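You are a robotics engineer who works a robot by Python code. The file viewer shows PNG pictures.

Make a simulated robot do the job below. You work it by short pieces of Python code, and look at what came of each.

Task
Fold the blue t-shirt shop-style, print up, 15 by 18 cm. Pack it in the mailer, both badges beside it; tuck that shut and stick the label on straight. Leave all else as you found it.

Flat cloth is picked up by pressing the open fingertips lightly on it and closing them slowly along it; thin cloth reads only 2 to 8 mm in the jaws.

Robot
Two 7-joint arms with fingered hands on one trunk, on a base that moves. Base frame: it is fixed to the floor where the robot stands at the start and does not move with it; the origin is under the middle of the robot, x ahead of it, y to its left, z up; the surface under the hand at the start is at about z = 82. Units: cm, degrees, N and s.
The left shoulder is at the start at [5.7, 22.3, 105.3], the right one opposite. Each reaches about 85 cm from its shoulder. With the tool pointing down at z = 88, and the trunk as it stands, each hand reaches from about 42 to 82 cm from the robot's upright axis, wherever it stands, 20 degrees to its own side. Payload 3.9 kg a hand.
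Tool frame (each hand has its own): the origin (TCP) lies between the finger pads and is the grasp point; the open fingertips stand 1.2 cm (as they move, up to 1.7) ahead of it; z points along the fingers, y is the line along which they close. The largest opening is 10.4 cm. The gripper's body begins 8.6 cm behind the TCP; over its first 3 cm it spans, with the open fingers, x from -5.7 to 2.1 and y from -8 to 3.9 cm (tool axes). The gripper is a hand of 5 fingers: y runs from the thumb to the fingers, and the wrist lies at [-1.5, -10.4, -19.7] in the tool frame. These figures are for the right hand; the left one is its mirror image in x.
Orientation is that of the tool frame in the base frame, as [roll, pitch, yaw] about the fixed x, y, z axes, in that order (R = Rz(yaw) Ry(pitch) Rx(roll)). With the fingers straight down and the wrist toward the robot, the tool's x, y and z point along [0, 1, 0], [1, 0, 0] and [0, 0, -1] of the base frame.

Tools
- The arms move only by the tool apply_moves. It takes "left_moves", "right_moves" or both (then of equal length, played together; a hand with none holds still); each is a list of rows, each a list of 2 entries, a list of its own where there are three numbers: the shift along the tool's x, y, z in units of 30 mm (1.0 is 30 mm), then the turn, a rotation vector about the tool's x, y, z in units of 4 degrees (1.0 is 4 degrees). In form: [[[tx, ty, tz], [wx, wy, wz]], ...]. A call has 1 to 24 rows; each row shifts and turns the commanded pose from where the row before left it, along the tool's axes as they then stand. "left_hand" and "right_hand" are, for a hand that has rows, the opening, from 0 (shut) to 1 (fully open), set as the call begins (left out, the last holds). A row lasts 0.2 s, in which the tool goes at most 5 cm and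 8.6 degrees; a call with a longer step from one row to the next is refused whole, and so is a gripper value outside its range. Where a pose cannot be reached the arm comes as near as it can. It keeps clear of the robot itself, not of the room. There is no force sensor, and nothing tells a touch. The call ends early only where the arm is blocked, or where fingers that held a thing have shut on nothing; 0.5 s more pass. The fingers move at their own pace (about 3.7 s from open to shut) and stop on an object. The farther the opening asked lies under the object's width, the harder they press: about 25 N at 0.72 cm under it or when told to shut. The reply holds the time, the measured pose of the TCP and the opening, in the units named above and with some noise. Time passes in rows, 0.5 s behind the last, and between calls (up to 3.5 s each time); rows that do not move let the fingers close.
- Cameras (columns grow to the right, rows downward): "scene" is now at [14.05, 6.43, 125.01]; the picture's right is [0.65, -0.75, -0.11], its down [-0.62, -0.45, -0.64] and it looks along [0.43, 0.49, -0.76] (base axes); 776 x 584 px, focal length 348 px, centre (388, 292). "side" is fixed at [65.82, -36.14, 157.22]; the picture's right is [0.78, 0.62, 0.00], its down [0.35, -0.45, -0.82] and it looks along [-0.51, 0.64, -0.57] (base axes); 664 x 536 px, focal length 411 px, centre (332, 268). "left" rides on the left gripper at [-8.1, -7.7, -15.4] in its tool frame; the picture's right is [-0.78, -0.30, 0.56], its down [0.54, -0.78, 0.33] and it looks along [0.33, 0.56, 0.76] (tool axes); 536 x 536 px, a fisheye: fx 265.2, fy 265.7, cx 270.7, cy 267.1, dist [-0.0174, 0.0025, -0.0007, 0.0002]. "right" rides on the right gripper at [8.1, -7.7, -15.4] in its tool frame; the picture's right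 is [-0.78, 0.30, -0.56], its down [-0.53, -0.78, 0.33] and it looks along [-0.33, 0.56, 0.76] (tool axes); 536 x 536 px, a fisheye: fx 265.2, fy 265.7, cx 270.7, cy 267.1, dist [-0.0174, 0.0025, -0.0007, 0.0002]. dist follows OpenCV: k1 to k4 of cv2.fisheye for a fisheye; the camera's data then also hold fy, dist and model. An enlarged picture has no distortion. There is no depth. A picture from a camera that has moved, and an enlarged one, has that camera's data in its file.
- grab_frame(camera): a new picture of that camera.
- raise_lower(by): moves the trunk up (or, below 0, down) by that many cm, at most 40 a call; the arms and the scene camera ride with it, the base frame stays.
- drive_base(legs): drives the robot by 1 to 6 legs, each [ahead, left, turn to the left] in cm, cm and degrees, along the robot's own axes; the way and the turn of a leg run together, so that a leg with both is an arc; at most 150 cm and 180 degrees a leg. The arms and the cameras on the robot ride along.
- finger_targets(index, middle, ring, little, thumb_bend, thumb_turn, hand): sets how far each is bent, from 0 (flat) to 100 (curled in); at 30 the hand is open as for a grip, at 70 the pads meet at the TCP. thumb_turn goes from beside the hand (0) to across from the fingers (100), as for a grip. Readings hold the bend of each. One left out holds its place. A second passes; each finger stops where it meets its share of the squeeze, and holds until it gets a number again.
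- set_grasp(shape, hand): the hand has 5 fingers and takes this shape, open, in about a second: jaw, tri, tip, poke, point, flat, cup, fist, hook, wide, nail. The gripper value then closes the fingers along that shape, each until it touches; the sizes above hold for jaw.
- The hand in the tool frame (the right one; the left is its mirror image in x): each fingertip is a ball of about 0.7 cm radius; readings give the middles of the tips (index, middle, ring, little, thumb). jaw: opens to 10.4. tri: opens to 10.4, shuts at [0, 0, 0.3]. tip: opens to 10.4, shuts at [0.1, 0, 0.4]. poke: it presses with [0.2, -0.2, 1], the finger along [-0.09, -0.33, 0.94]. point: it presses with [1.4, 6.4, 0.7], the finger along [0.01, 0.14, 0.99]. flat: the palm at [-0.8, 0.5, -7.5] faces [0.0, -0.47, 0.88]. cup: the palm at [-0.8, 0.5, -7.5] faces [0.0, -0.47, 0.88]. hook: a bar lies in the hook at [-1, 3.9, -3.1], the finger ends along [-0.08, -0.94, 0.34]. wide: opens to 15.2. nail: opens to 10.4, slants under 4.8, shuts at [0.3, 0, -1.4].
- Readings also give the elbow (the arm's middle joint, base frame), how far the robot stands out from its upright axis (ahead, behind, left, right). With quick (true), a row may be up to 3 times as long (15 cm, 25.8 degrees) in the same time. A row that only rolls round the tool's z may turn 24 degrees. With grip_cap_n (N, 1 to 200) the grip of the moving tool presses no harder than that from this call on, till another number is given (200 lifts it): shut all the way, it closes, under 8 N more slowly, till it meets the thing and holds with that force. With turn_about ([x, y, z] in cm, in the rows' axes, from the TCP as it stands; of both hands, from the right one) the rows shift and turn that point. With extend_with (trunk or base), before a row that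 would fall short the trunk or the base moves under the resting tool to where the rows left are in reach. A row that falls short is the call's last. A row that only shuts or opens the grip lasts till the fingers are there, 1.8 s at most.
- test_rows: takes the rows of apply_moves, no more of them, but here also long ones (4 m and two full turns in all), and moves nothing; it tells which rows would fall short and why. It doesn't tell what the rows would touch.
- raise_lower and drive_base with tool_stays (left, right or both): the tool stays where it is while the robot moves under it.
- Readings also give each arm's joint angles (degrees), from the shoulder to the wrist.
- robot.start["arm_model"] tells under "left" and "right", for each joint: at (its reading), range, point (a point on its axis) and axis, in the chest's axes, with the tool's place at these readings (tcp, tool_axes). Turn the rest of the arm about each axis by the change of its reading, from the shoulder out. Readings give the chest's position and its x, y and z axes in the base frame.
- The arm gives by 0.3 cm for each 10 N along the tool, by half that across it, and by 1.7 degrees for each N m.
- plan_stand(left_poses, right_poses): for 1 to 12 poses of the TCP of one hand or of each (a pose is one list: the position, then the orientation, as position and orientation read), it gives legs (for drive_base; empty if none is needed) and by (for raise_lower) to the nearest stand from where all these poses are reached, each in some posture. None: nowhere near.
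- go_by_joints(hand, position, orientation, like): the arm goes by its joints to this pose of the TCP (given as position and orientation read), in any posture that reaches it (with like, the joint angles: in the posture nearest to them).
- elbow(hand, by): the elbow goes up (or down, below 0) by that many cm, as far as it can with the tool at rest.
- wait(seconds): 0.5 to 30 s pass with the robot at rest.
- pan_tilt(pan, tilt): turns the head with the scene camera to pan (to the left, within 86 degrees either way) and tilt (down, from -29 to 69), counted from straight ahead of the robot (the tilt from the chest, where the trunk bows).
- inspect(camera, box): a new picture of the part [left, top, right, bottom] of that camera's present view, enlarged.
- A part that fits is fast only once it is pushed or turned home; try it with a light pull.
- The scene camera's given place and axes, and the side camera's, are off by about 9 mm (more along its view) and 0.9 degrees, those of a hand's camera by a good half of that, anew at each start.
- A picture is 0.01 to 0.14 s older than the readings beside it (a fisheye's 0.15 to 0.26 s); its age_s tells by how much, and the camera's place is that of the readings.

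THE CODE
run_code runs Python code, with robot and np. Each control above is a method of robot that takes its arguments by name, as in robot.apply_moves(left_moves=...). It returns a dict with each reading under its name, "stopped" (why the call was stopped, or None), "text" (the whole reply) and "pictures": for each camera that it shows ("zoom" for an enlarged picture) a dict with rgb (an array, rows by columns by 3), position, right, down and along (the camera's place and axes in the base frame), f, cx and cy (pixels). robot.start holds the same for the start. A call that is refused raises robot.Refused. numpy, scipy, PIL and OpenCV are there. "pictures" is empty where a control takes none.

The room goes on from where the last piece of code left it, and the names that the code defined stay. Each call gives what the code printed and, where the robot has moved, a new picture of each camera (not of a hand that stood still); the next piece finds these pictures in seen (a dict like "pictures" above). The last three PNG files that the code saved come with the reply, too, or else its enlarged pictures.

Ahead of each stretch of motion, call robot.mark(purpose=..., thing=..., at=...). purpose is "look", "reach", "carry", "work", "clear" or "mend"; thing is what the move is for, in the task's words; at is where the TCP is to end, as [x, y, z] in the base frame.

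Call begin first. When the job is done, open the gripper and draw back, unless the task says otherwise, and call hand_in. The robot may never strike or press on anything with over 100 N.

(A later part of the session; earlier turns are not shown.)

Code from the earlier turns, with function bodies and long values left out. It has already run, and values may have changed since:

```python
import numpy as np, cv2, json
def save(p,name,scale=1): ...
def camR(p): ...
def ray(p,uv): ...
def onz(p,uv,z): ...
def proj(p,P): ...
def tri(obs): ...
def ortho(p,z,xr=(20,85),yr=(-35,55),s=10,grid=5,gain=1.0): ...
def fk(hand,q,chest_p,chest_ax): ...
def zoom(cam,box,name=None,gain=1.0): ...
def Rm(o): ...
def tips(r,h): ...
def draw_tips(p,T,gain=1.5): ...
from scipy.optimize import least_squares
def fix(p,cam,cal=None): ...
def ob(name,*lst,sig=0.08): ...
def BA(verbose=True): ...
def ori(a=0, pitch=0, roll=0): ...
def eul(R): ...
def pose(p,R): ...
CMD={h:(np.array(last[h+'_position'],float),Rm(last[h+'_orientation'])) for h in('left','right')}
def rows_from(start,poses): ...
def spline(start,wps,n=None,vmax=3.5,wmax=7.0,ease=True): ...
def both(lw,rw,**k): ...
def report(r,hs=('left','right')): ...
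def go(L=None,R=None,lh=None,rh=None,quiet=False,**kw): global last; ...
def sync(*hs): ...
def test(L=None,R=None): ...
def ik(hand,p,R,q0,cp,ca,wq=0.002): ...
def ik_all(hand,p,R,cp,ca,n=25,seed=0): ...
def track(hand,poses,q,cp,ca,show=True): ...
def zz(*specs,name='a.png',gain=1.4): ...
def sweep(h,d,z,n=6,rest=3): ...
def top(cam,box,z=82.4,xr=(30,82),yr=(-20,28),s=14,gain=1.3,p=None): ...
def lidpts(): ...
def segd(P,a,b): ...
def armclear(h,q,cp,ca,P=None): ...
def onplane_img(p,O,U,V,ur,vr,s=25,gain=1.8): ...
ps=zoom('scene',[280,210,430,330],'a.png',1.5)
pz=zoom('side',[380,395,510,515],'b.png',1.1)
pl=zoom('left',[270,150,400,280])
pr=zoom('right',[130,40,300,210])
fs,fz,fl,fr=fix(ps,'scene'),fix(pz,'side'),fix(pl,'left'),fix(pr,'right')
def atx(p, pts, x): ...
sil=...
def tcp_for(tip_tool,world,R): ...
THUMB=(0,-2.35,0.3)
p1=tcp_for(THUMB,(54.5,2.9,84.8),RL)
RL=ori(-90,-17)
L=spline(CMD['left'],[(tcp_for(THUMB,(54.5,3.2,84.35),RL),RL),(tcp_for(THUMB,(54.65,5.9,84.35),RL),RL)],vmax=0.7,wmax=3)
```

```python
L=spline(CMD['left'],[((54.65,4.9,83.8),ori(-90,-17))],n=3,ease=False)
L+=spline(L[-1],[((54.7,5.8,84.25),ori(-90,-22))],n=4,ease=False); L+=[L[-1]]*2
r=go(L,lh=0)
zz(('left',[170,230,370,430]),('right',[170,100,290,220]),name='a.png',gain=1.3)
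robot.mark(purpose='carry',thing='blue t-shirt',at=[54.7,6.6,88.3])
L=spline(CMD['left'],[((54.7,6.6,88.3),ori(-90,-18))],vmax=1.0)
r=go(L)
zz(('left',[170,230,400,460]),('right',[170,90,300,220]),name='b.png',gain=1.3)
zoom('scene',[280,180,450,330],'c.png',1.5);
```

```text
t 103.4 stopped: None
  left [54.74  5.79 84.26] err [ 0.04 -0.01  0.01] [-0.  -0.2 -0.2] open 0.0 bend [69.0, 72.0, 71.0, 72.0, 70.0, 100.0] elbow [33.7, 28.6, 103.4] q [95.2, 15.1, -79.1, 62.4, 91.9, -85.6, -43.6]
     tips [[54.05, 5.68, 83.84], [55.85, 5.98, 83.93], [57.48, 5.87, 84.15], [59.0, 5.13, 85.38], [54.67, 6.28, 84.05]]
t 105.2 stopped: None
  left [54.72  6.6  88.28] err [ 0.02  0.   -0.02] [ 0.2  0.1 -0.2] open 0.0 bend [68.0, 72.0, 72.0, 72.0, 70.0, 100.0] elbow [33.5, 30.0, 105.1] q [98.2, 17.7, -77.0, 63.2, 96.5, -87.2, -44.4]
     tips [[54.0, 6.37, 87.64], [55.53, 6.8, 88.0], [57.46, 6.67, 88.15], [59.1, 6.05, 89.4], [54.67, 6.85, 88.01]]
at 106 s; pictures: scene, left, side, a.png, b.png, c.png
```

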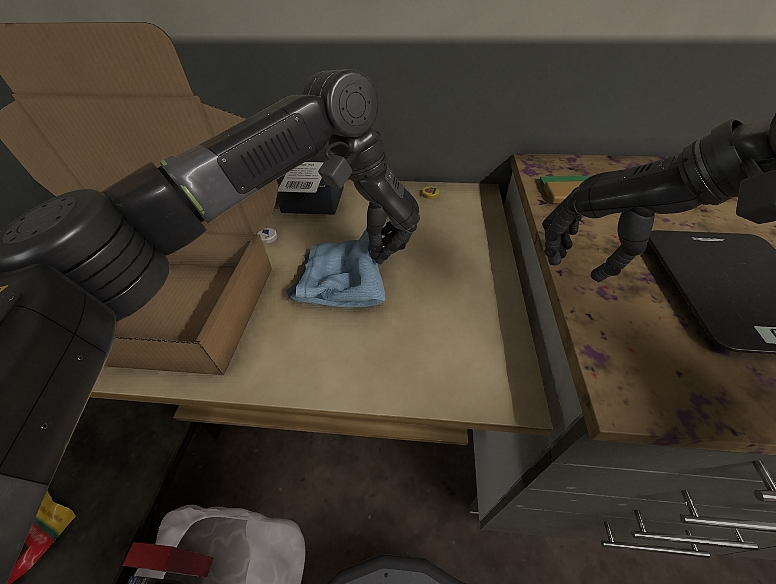

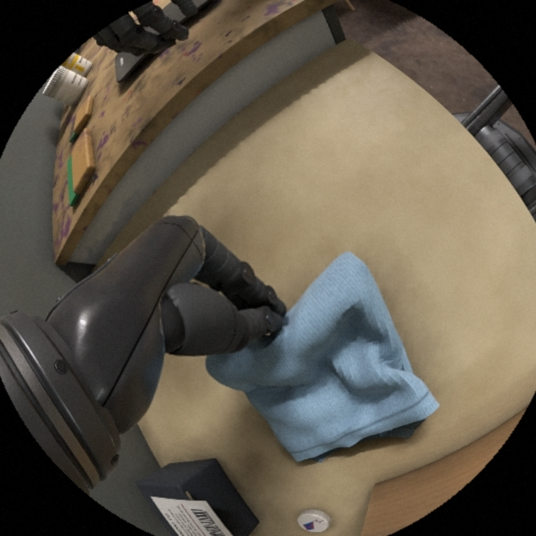

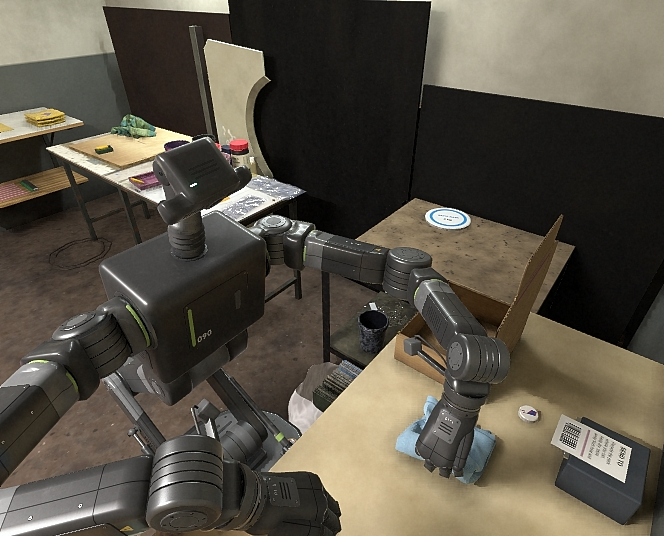

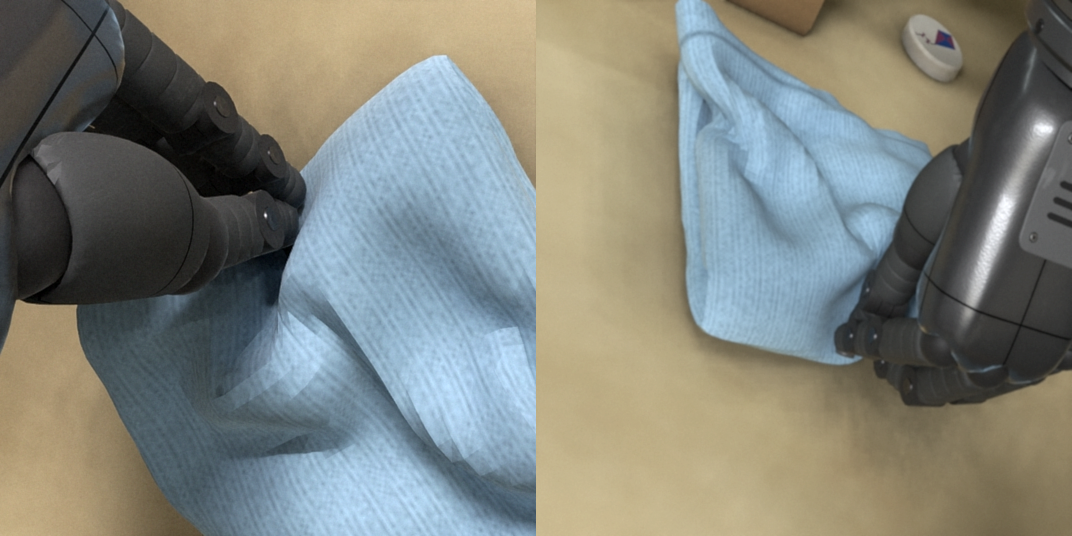

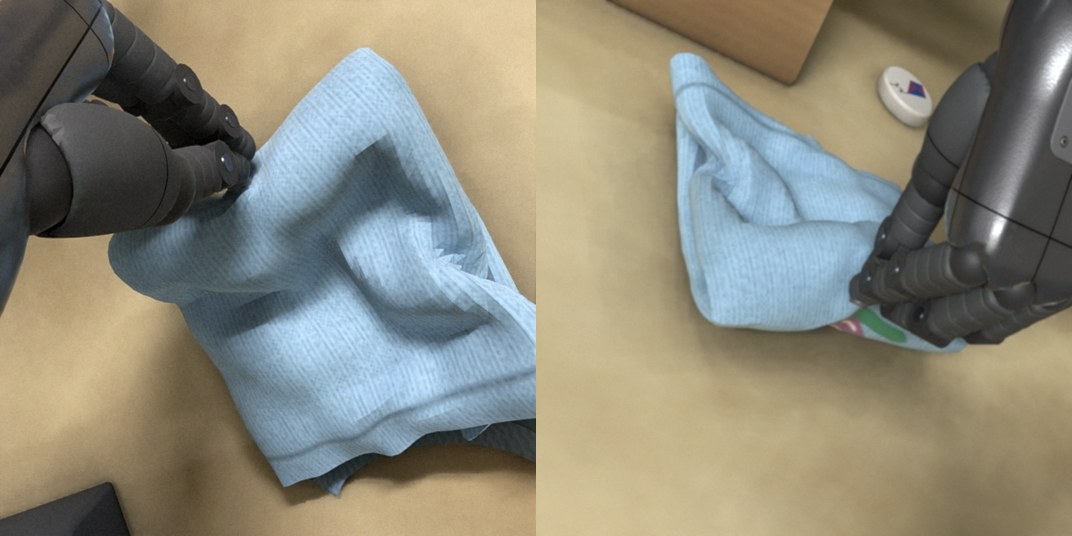

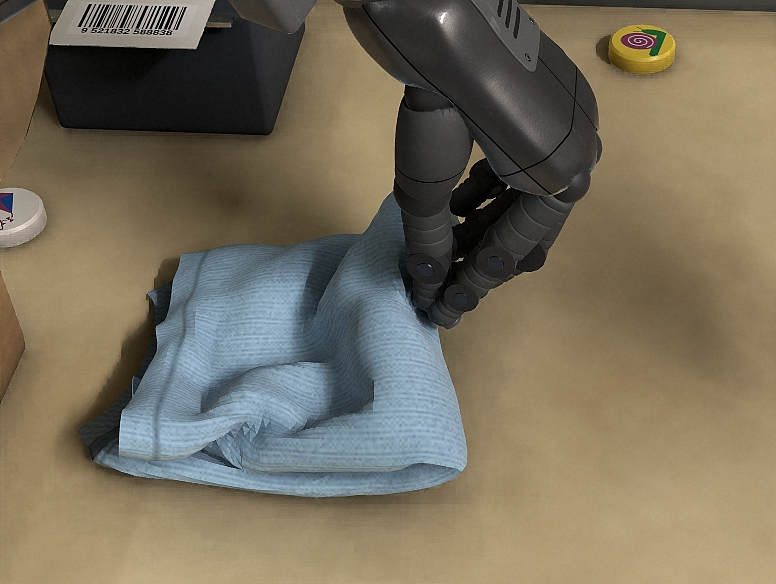

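```python
robot.mark(purpose='carry',thing='blue t-shirt',at=[50,13,101.5])
L=spline(CMD['left'],[((54,9.5,94),ori(-90,-12)),((52,12,99),ori(-87,-6)),((50,13,101.5),ori(-84,-2))],vmax=1.7)
r=go(L)
zz(('left',[150,230,400,480]),('right',[130,0,300,170]),name='b.png',gain=1.3)
ps=zoom('scene',[240,130,440,330],'c.png',1.5); pz=zoom('side',[350,330,530,510],'a.png',1.2)
```

```text
t 109.0 stopped: None
  left [ 49.95  12.98 101.47] err [-0.05 -0.02 -0.03] [-0.1  0.1  0. ] open 0.0 bend [68.0, 72.0, 72.0, 72.0, 70.0, 100.0] elbow [29.2, 39.7, 107.7] q [102.5, 35.9, -64.0, 78.9, 109.1, -89.9, -35.5]
     tips [[49.27, 12.5, 100.92], [50.74, 13.18, 101.14], [52.67, 13.31, 101.33], [54.33, 13.25, 102.7], [49.88, 13.13, 101.15]]
at 110 s; pictures: scene, left, side, b.png, c.png, a.png
```

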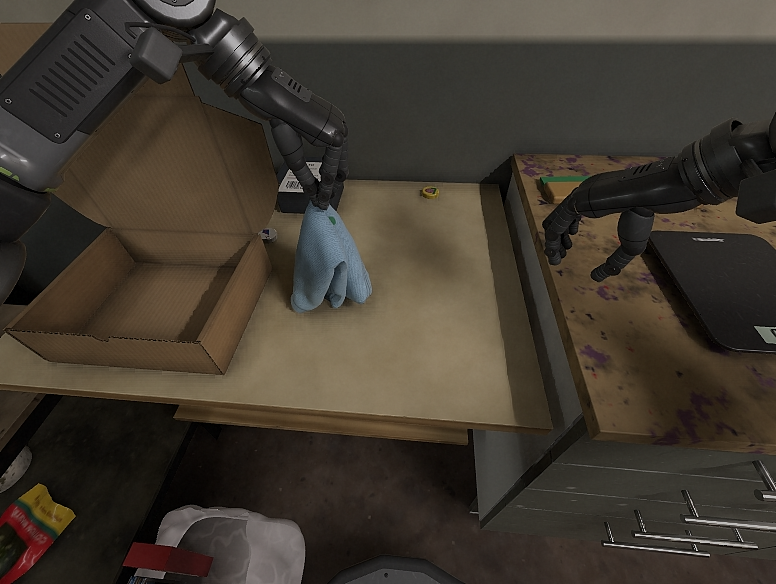

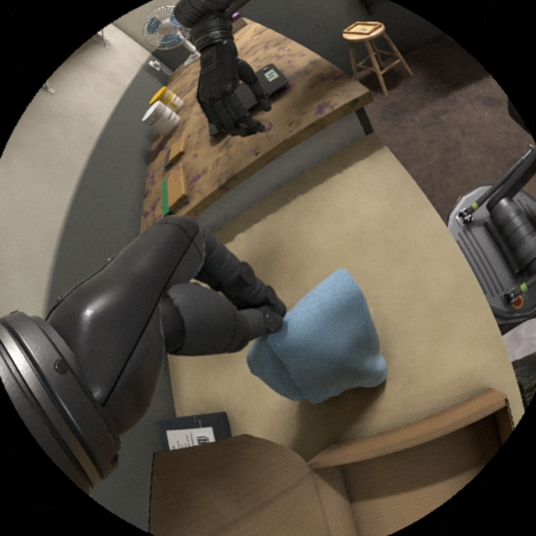

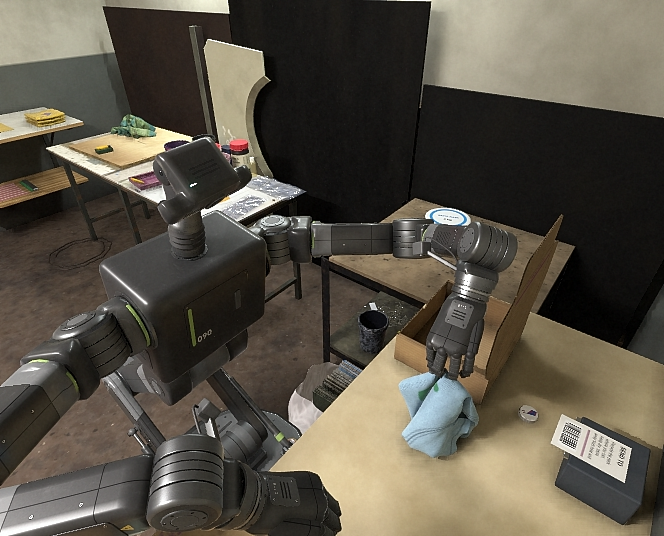

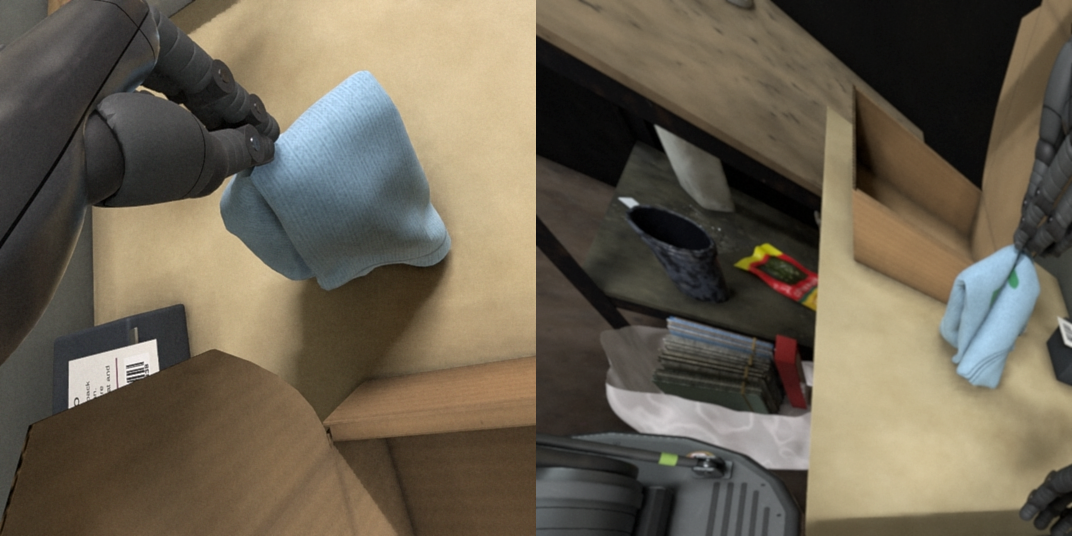

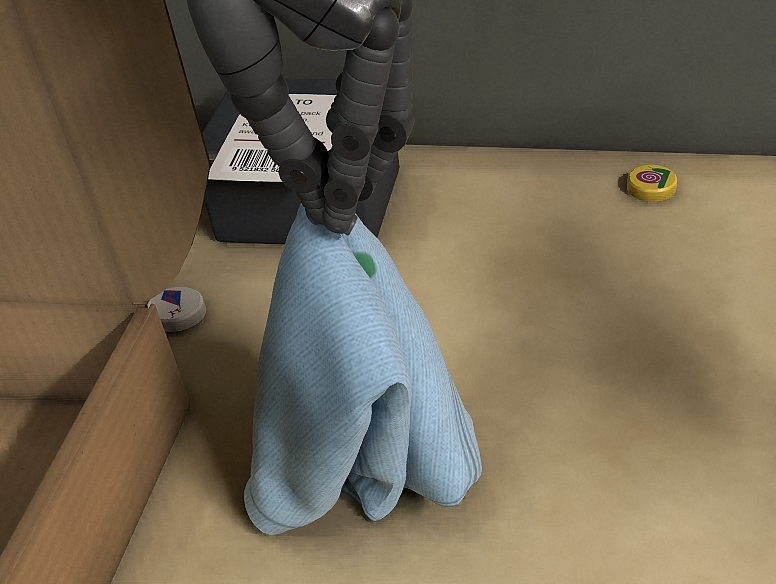

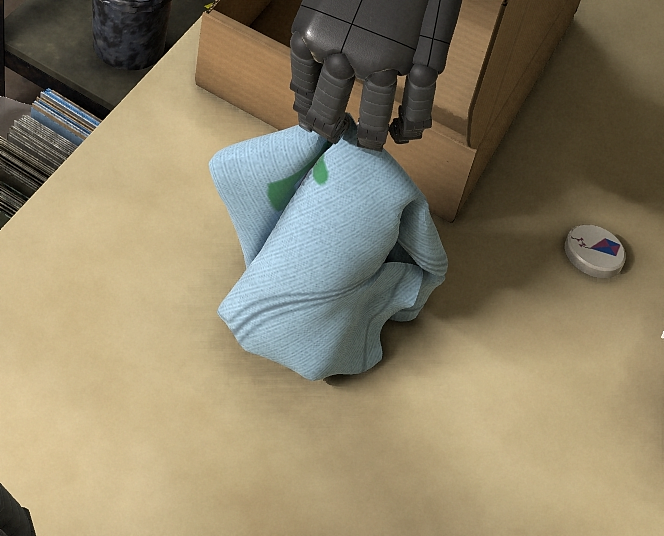

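```python
robot.mark(purpose='work',thing='blue t-shirt',at=[48,2,85.6])
L=spline(CMD['left'],[((56,7,103.5),ori(-60,5)),((65,3,103),ori(-25,14)),((70,2,101),ori(-5,18))],vmax=2.2,wmax=6)
L2=spline(L[-1],[((68.5,2,96.5),ori(-2,21)),((62.5,2,91.5),ori(0,26)),((55,2,87.6),ori(0,31)),((48,2,85.6),ori(0,35))],vmax=1.8)
test(L[1::3]+L[-1:]+L2[1::3]+L2[-1:])
r=go(L,quiet=True)
zoom('scene',[280,110,480,310],'a.png',1.5)
if not r['stopped']:
    r=go(L2)
    zz(('left',[170,100,420,350]),('right',[150,80,320,250]),name='b.png',gain=1.3)
    pz=zoom('side',[400,416,580,536],'c.png',1.2)
```

```text
every row is in reach
left fingertips at the last pose, as now bent (base frame): [[48.6, 1.2, 85.4], [48.1, 2.7, 85.2], [48.0, 4.7, 85.5], [47.3, 6.2, 86.7], [48.0, 1.8, 85.2]]
t 120.2 stopped: None
  left [47.94  2.04 85.59] err [-0.06  0.04 -0.01] [0.2 0.2 0. ] open 0.0 bend [70.0, 71.0, 72.0, 72.0, 70.0, 100.0] elbow [32.0, 33.3, 100.2] q [90.5, 23.7, -100.6, 123.6, 4.9, -98.7, 100.4]
     tips [[48.16, 1.23, 85.29], [48.21, 3.02, 85.36], [47.92, 4.82, 85.52], [47.3, 6.37, 86.72], [48.41, 2.13, 85.74]]
at 121 s; pictures: scene, left, side, a.png, b.png, c.png
```

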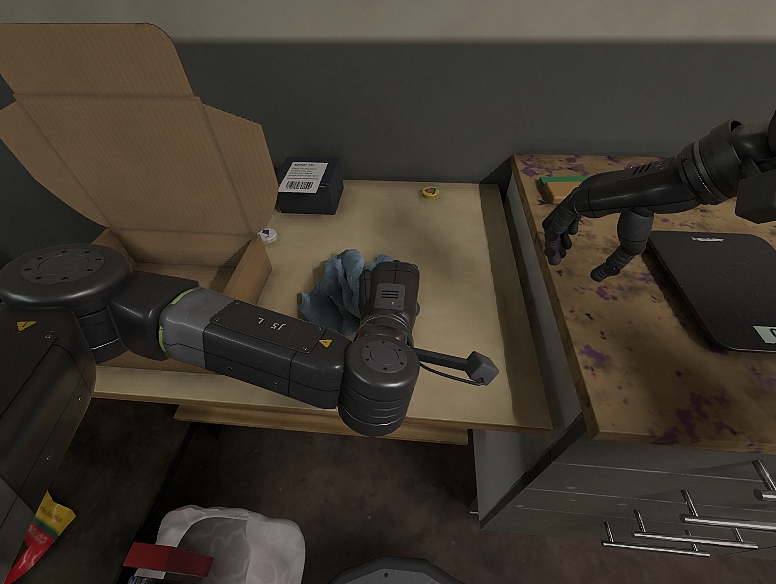

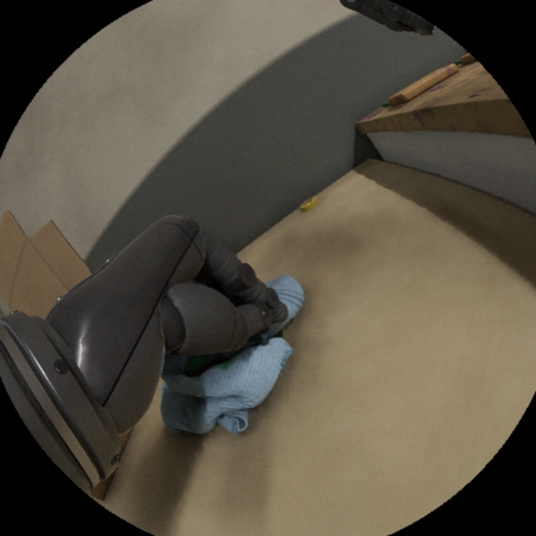

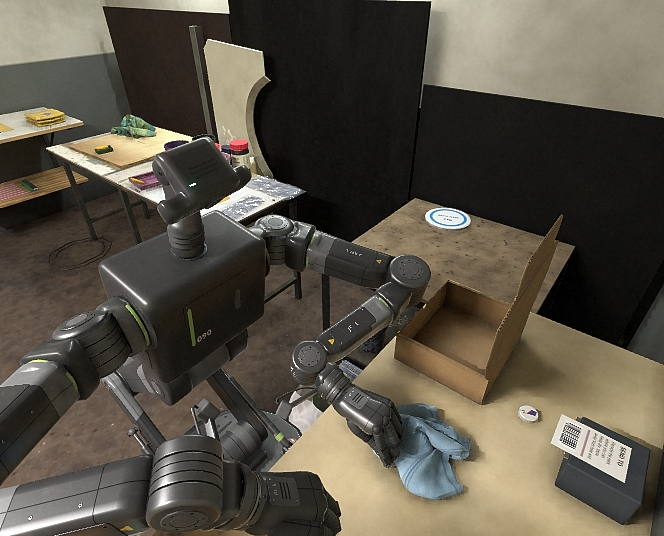

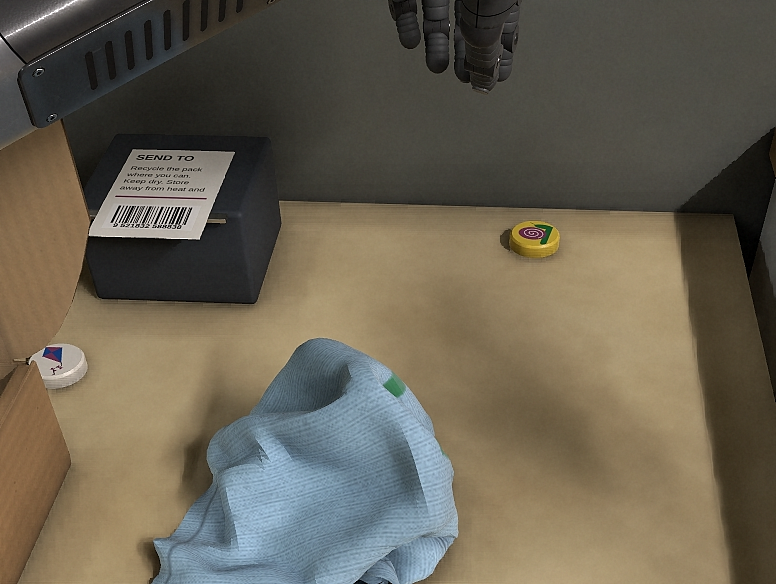

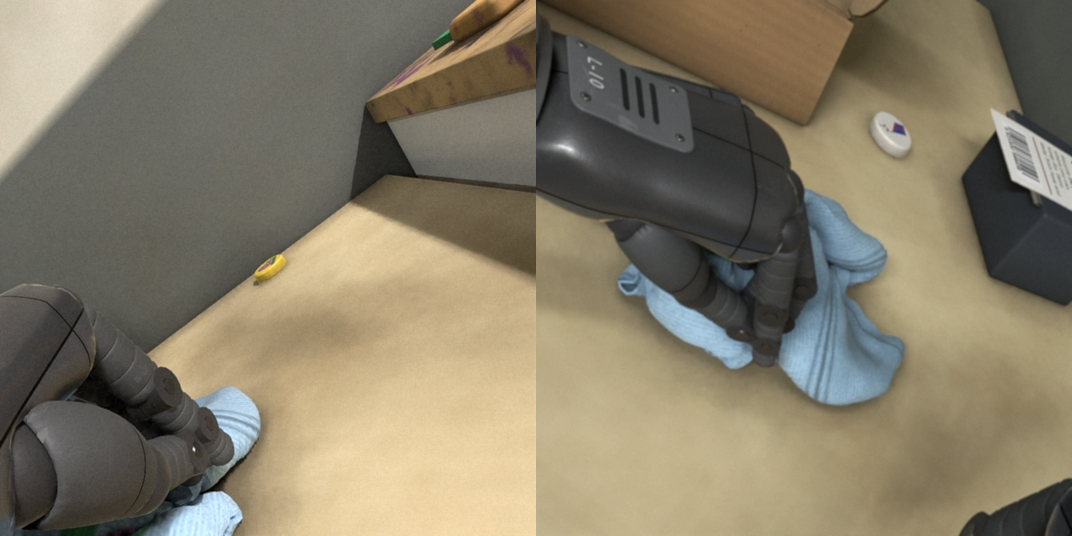

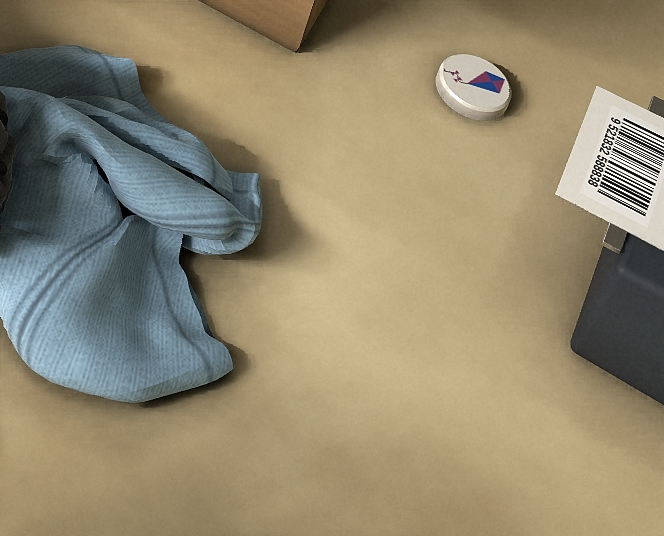

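```python
robot.mark(purpose='mend',thing='blue t-shirt',at=[42,24,101])
L=spline(CMD['left'],[((46,3,93),ori(-5,22)),((43,13,99),ori(-22,8)),((42,24,101),ori(-35,0))],vmax=3.2)
r=go(L,lh=0.55)
ps=zoom('scene',[280,220,450,360],'a.png',1.6); pz=zoom('side',[355,385,495,515],'b.png',1.2)
pl=zoom('left',[260,130,440,310]); pr=zoom('right',[150,90,290,230])
save(np.clip(np.hstack([pl['rgb'],pr['rgb']])*1.3,0,255).astype(np.uint8),'c.png')
```

```text
t 125.3 stopped: None
  left [ 41.99  23.97 100.97] err [-0.01 -0.03 -0.03] [-0.   0.1  0.1] open 5.52 bend [48.0, 48.0, 48.0, 48.0, 49.0, 100.0] elbow [15.8, 51.5, 107.8] q [106.1, 67.3, -67.5, 115.3, 95.3, -78.9, 15.7]
     tips [[44.51, 21.45, 100.58], [45.6, 22.8, 100.55], [46.55, 24.24, 100.96], [47.54, 25.19, 102.21], [39.03, 26.05, 100.7]]
at 125 s; pictures: scene, left, side, a.png, b.png, c.png
```

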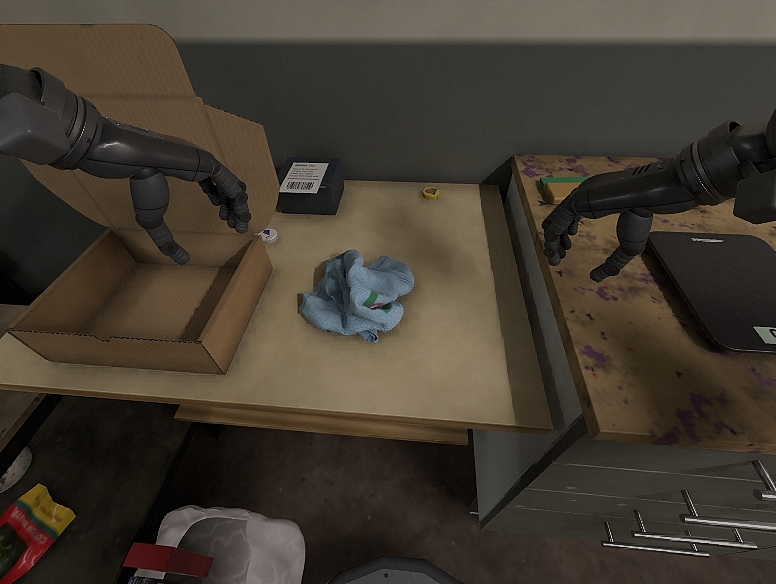

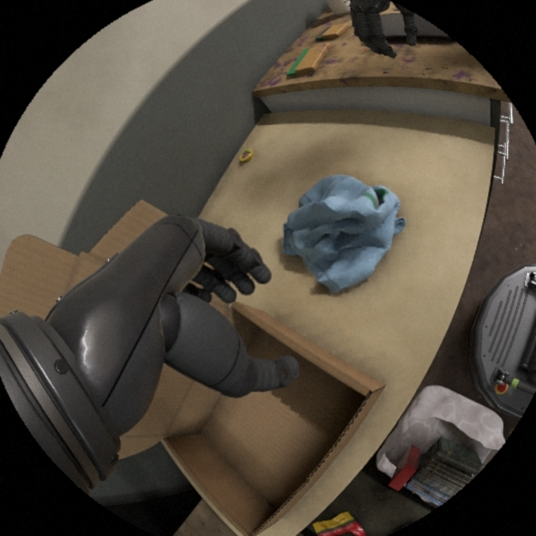

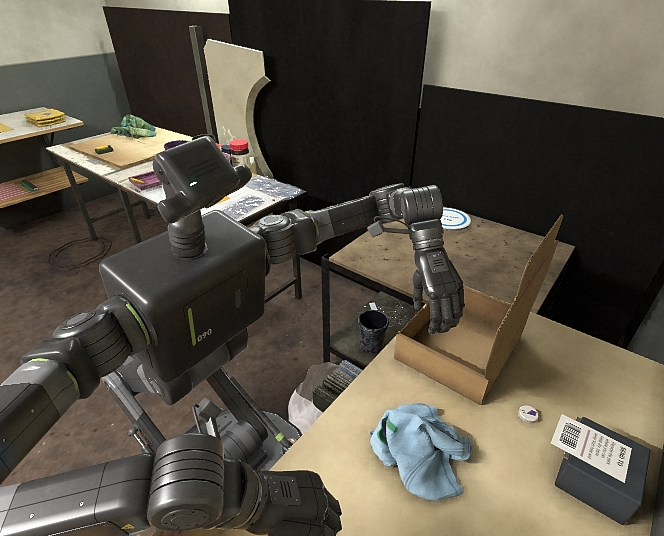

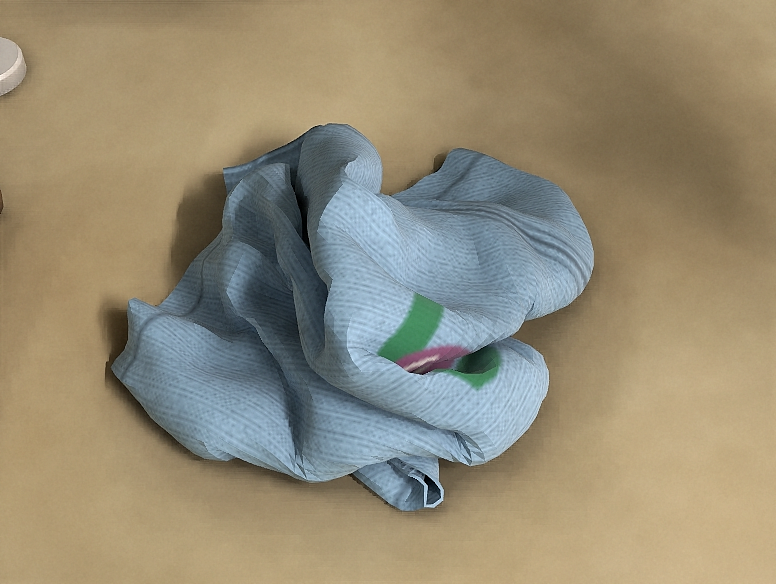

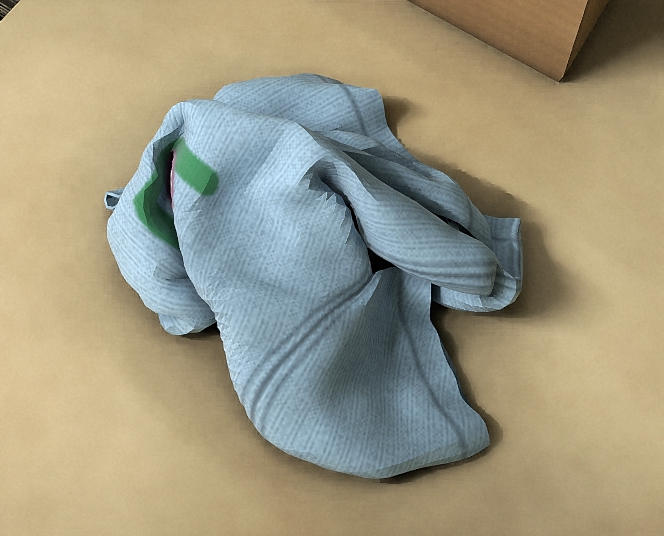

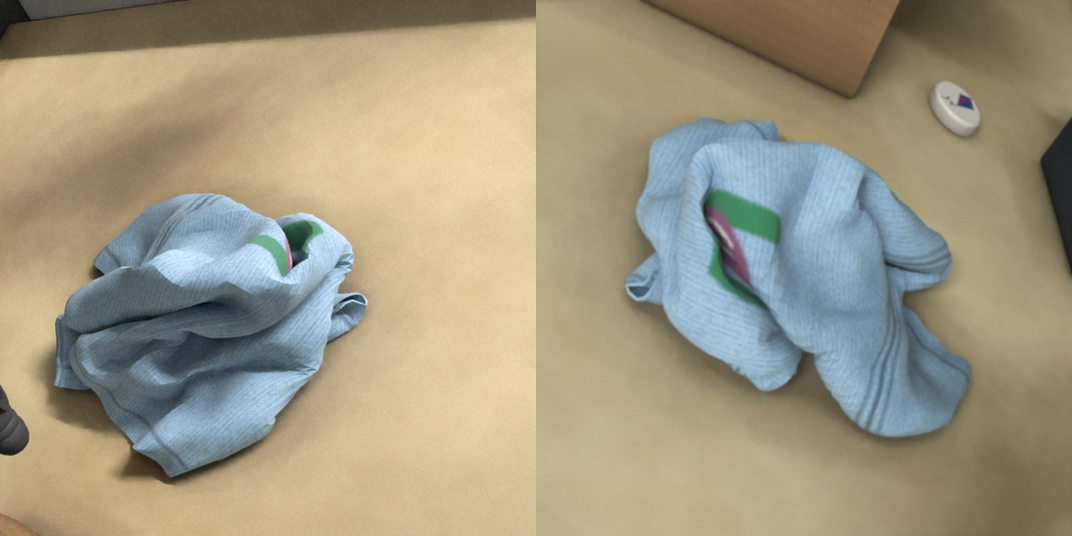

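```python
fs,fz,fl,fr=fix(ps,'scene'),fix(pz,'side'),fix(pl,'left'),fix(pr,'right')
print('near cuff tip',tri([(fs,(432,497)),(fz,(110,200)),(fl,(360,300)),(fr,(100,291))]))
print('far cuff top corner',tri([(fs,(453,149)),(fz,(489,443)),(fr,(433,375)),(fl,(93,265))]))
print('far armhole top',tri([(fs,(580,252)),(fz,(256,410)),(fr,(337,428))]))
print('far armpit',tri([(fz,(375,275)),(fs,(392,200))]))
print('hem near corner',tri([(fs,(112,368)),(fl,(169,477))]))
print('hem far',tri([(fs,(223,169)),(fl,(55,386)),(fz,(520,219))]))
print('print top',tri([(fs,(380,355)),(fz,(180,140)),(fr,(172,192))]))
print('near lobe',tri([(fz,(170,332)),(fr,(230,388))]))
save(np.hstack([top('scene',None,xr=(35,68),yr=(-5,25),s=20,z=83,p=ps,gain=1.5),top('side',None,xr=(35,68),yr=(-5,25),s=20,z=83,p=pz,gain=1.1)]),'a.png')
zz(('right',[175,150,265,240]),name='b.png',gain=1.5); zoom('side',[370,440,450,505],'c.png',1.3);
```

```text
near cuff tip (array([41.9 ,  5.92, 83.01]), array([0.08, 0.07, 0.1 , 0.05]))
far cuff top corner (array([61.06,  6.94, 82.19]), array([0.25, 0.2 , 0.16, 0.04]))
far armhole top (array([52.78,  0.86, 83.95]), array([0.56, 0.16, 0.54]))
far armpit (array([54.1 ,  8.7 , 85.65]), array([0.1, 0.1]))
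hem near corner (array([47.43, 19.16, 82.4 ]), array([0.07, 0.07]))
hem far (array([57.83, 16.82, 83.45]), array([0.05, 0.04, 0.02]))
print top (array([44.15,  7.77, 87.79]), array([0.08, 0.09, 0.14]))
near lobe (array([47.55,  2.3 , 82.68]), array([0.06, 0.06]))
at 125 s; pictures: a.png, b.png, c.png
```

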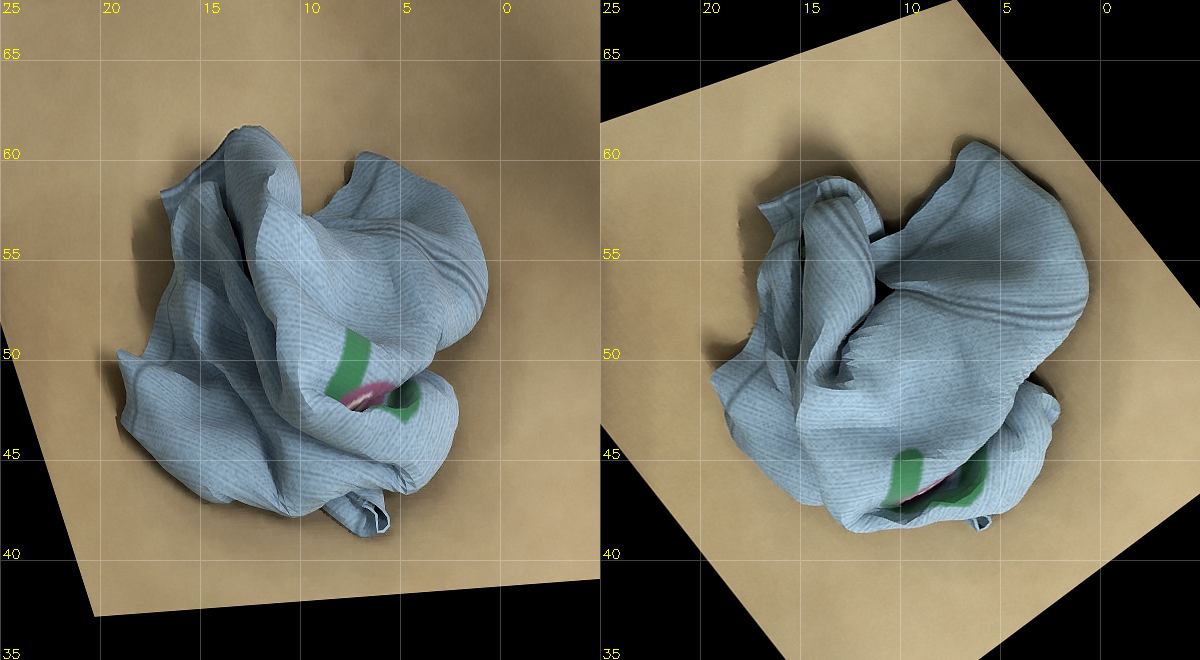

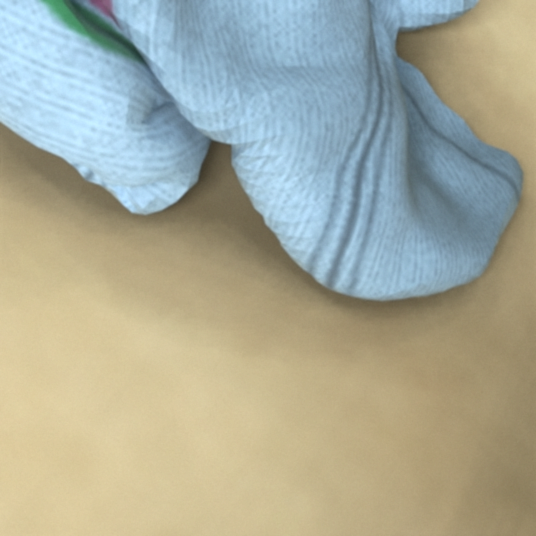

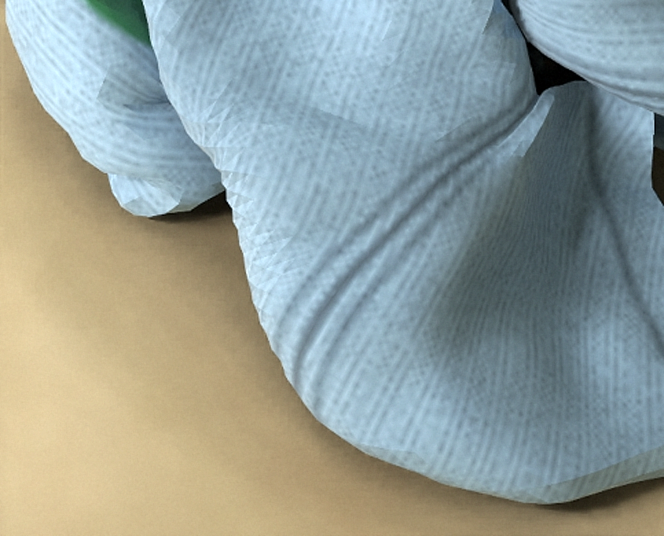

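```python
robot.mark(purpose='mend',thing='blue t-shirt',at=[53.6,2.7,83.9])
RR=ori(88,8)
R=spline(CMD['right'],[((51,-6,93),ori(76,5)),((53.5,1.9,87.8),RR),((53.6,2.7,83.75),RR)],vmax=2.6)
r=go(None,R,rh=0.5)
zz(('right',[160,210,370,420]),('left',[280,150,400,270]),name='a.png',gain=1.4)
r=go(None,sweep('right',1.0,83.75,n=8,rest=4),rh=0)
zz(('right',[160,210,370,420]),('left',[280,150,400,270]),name='b.png',gain=1.4);
```

```text
t 128.8 stopped: None
  right [53.54  2.59 83.87] err [-0.06 -0.11  0.12] [-0.1  0.1  0. ] open 5.04 bend [50.0, 50.0, 50.0, 50.0, 52.0, 100.0] elbow [33.0, -32.1, 102.5] q [94.2, 20.2, -86.6, 69.2, 117.1, -56.5, -49.2]
     tips [[53.03, 6.0, 83.91], [54.76, 5.89, 83.9], [56.5, 5.81, 84.21], [57.95, 5.81, 85.64], [53.4, -0.71, 83.07]]
t 132.0 stopped: None
  right [53.61  3.59 83.85] err [-0.02 -0.11  0.1 ] [-0.1  0.1  0. ] open 0.0 bend [69.0, 71.0, 72.0, 72.0, 70.0, 100.0] elbow [33.2, -31.2, 102.5] q [94.1, 18.7, -86.5, 68.1, 116.7, -56.3, -48.7]
     tips [[53.34, 4.1, 83.47], [54.68, 3.92, 83.4], [56.44, 3.48, 83.72], [57.91, 3.53, 85.04], [53.63, 2.51, 83.31]]
at 132 s; pictures: scene, right, side, a.png, b.png
```

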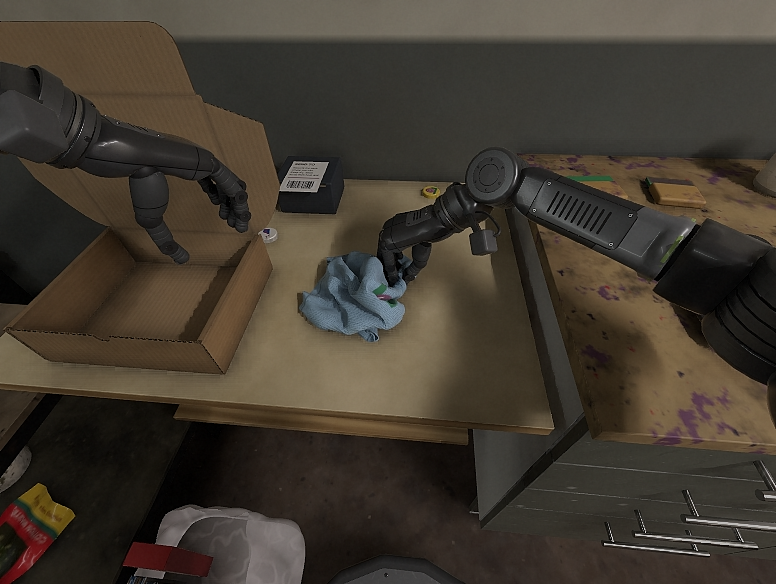

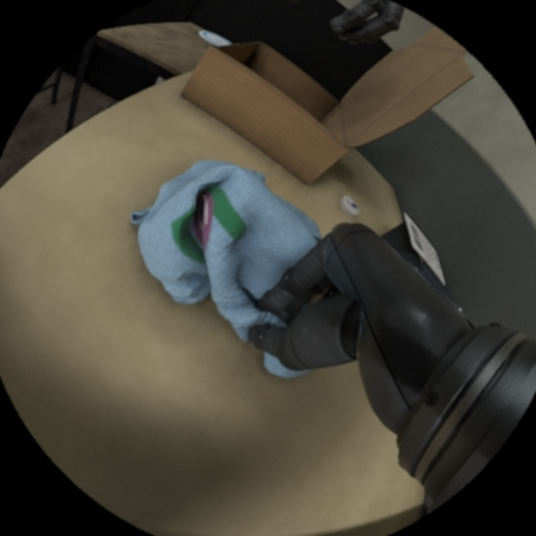

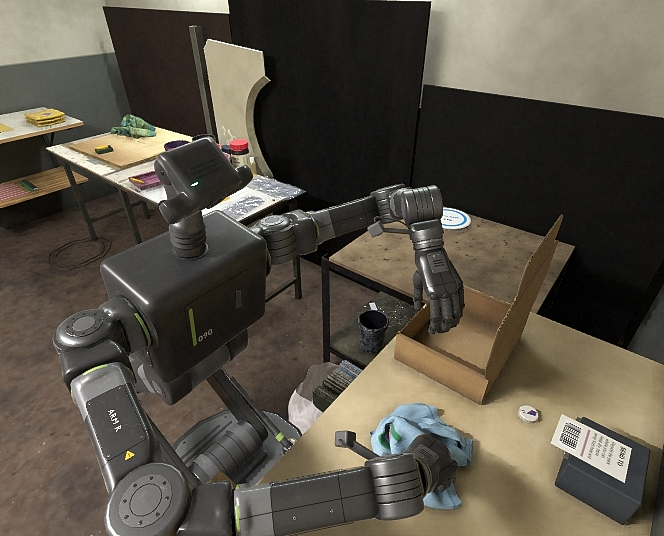

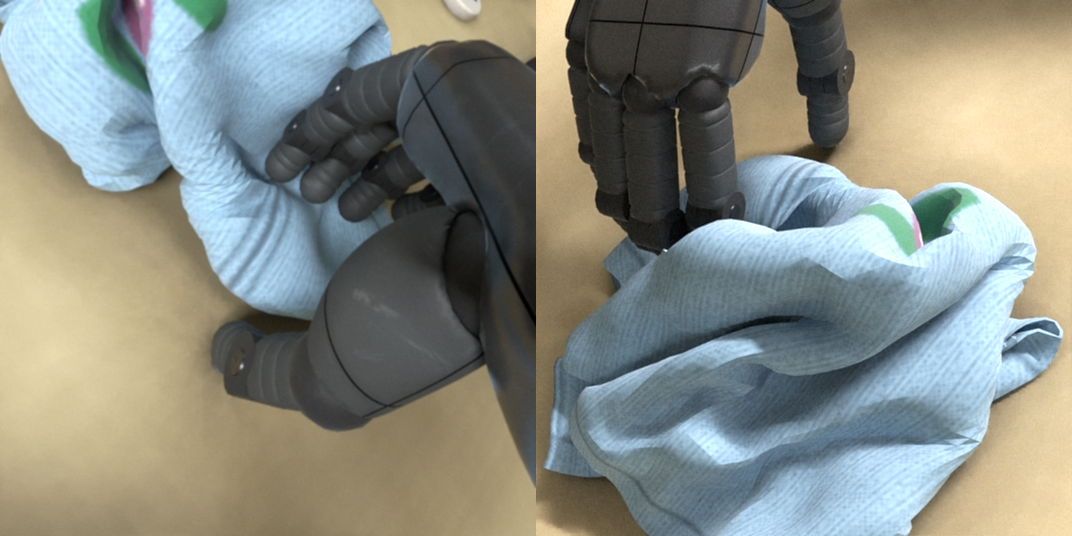

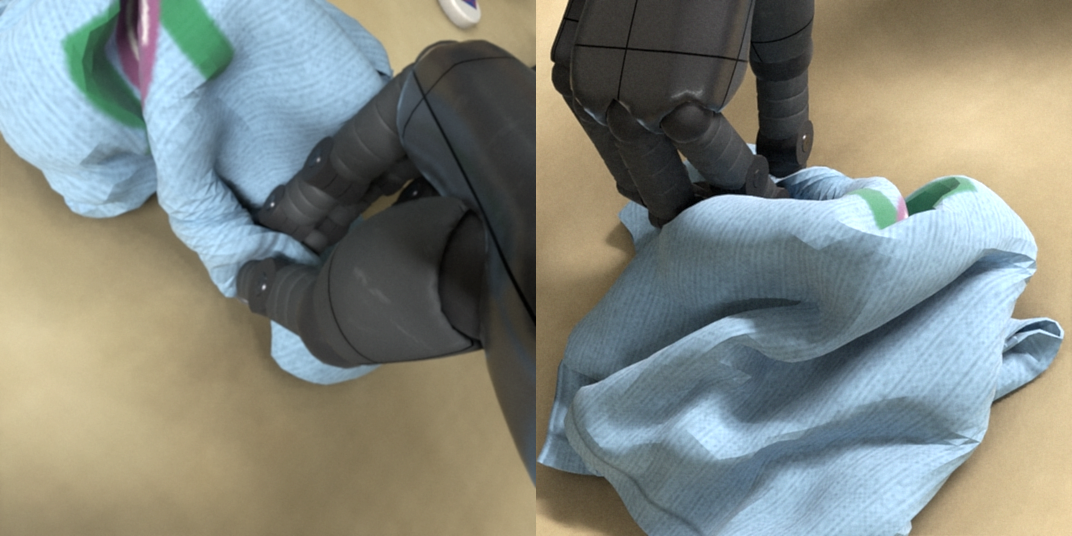

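```python
robot.mark(purpose='mend',thing='blue t-shirt',at=[55,-9,101])
R=spline(CMD['right'],[((55,0,91),ori(72,8)),((55.5,-5,97),ori(45,8)),((55,-9,101),ori(20,8))],vmax=1.8,wmax=6)
r=go(None,R)
ps=zoom('scene',[290,130,530,350],'a.png',1.6); pz=zoom('side',[300,350,500,536],'b.png',1.2)
pl=zoom('left',[250,50,470,270]); pr=zoom('right',[70,120,350,400])
save(np.clip(np.hstack([pl['rgb'],pr['rgb']])*1.3,0,255).astype(np.uint8),'c.png')
```

```text
t 136.2 stopped: None
  right [ 54.97  -9.19 101.02] err [-0.03 -0.19  0.02] [-0.1 -0.1  0.1] open 0.0 bend [68.0, 71.0, 72.0, 72.0, 69.0, 100.0] elbow [25.8, -40.2, 118.9] q [130.3, 35.6, -106.4, 98.5, 82.0, -55.7, 49.6]
     tips [[55.24, -8.51, 100.58], [55.59, -10.18, 100.67], [55.93, -11.85, 100.9], [56.52, -13.2, 102.22], [54.09, -9.57, 100.56]]
at 137 s; pictures: scene, right, side, a.png, b.png, c.png
```

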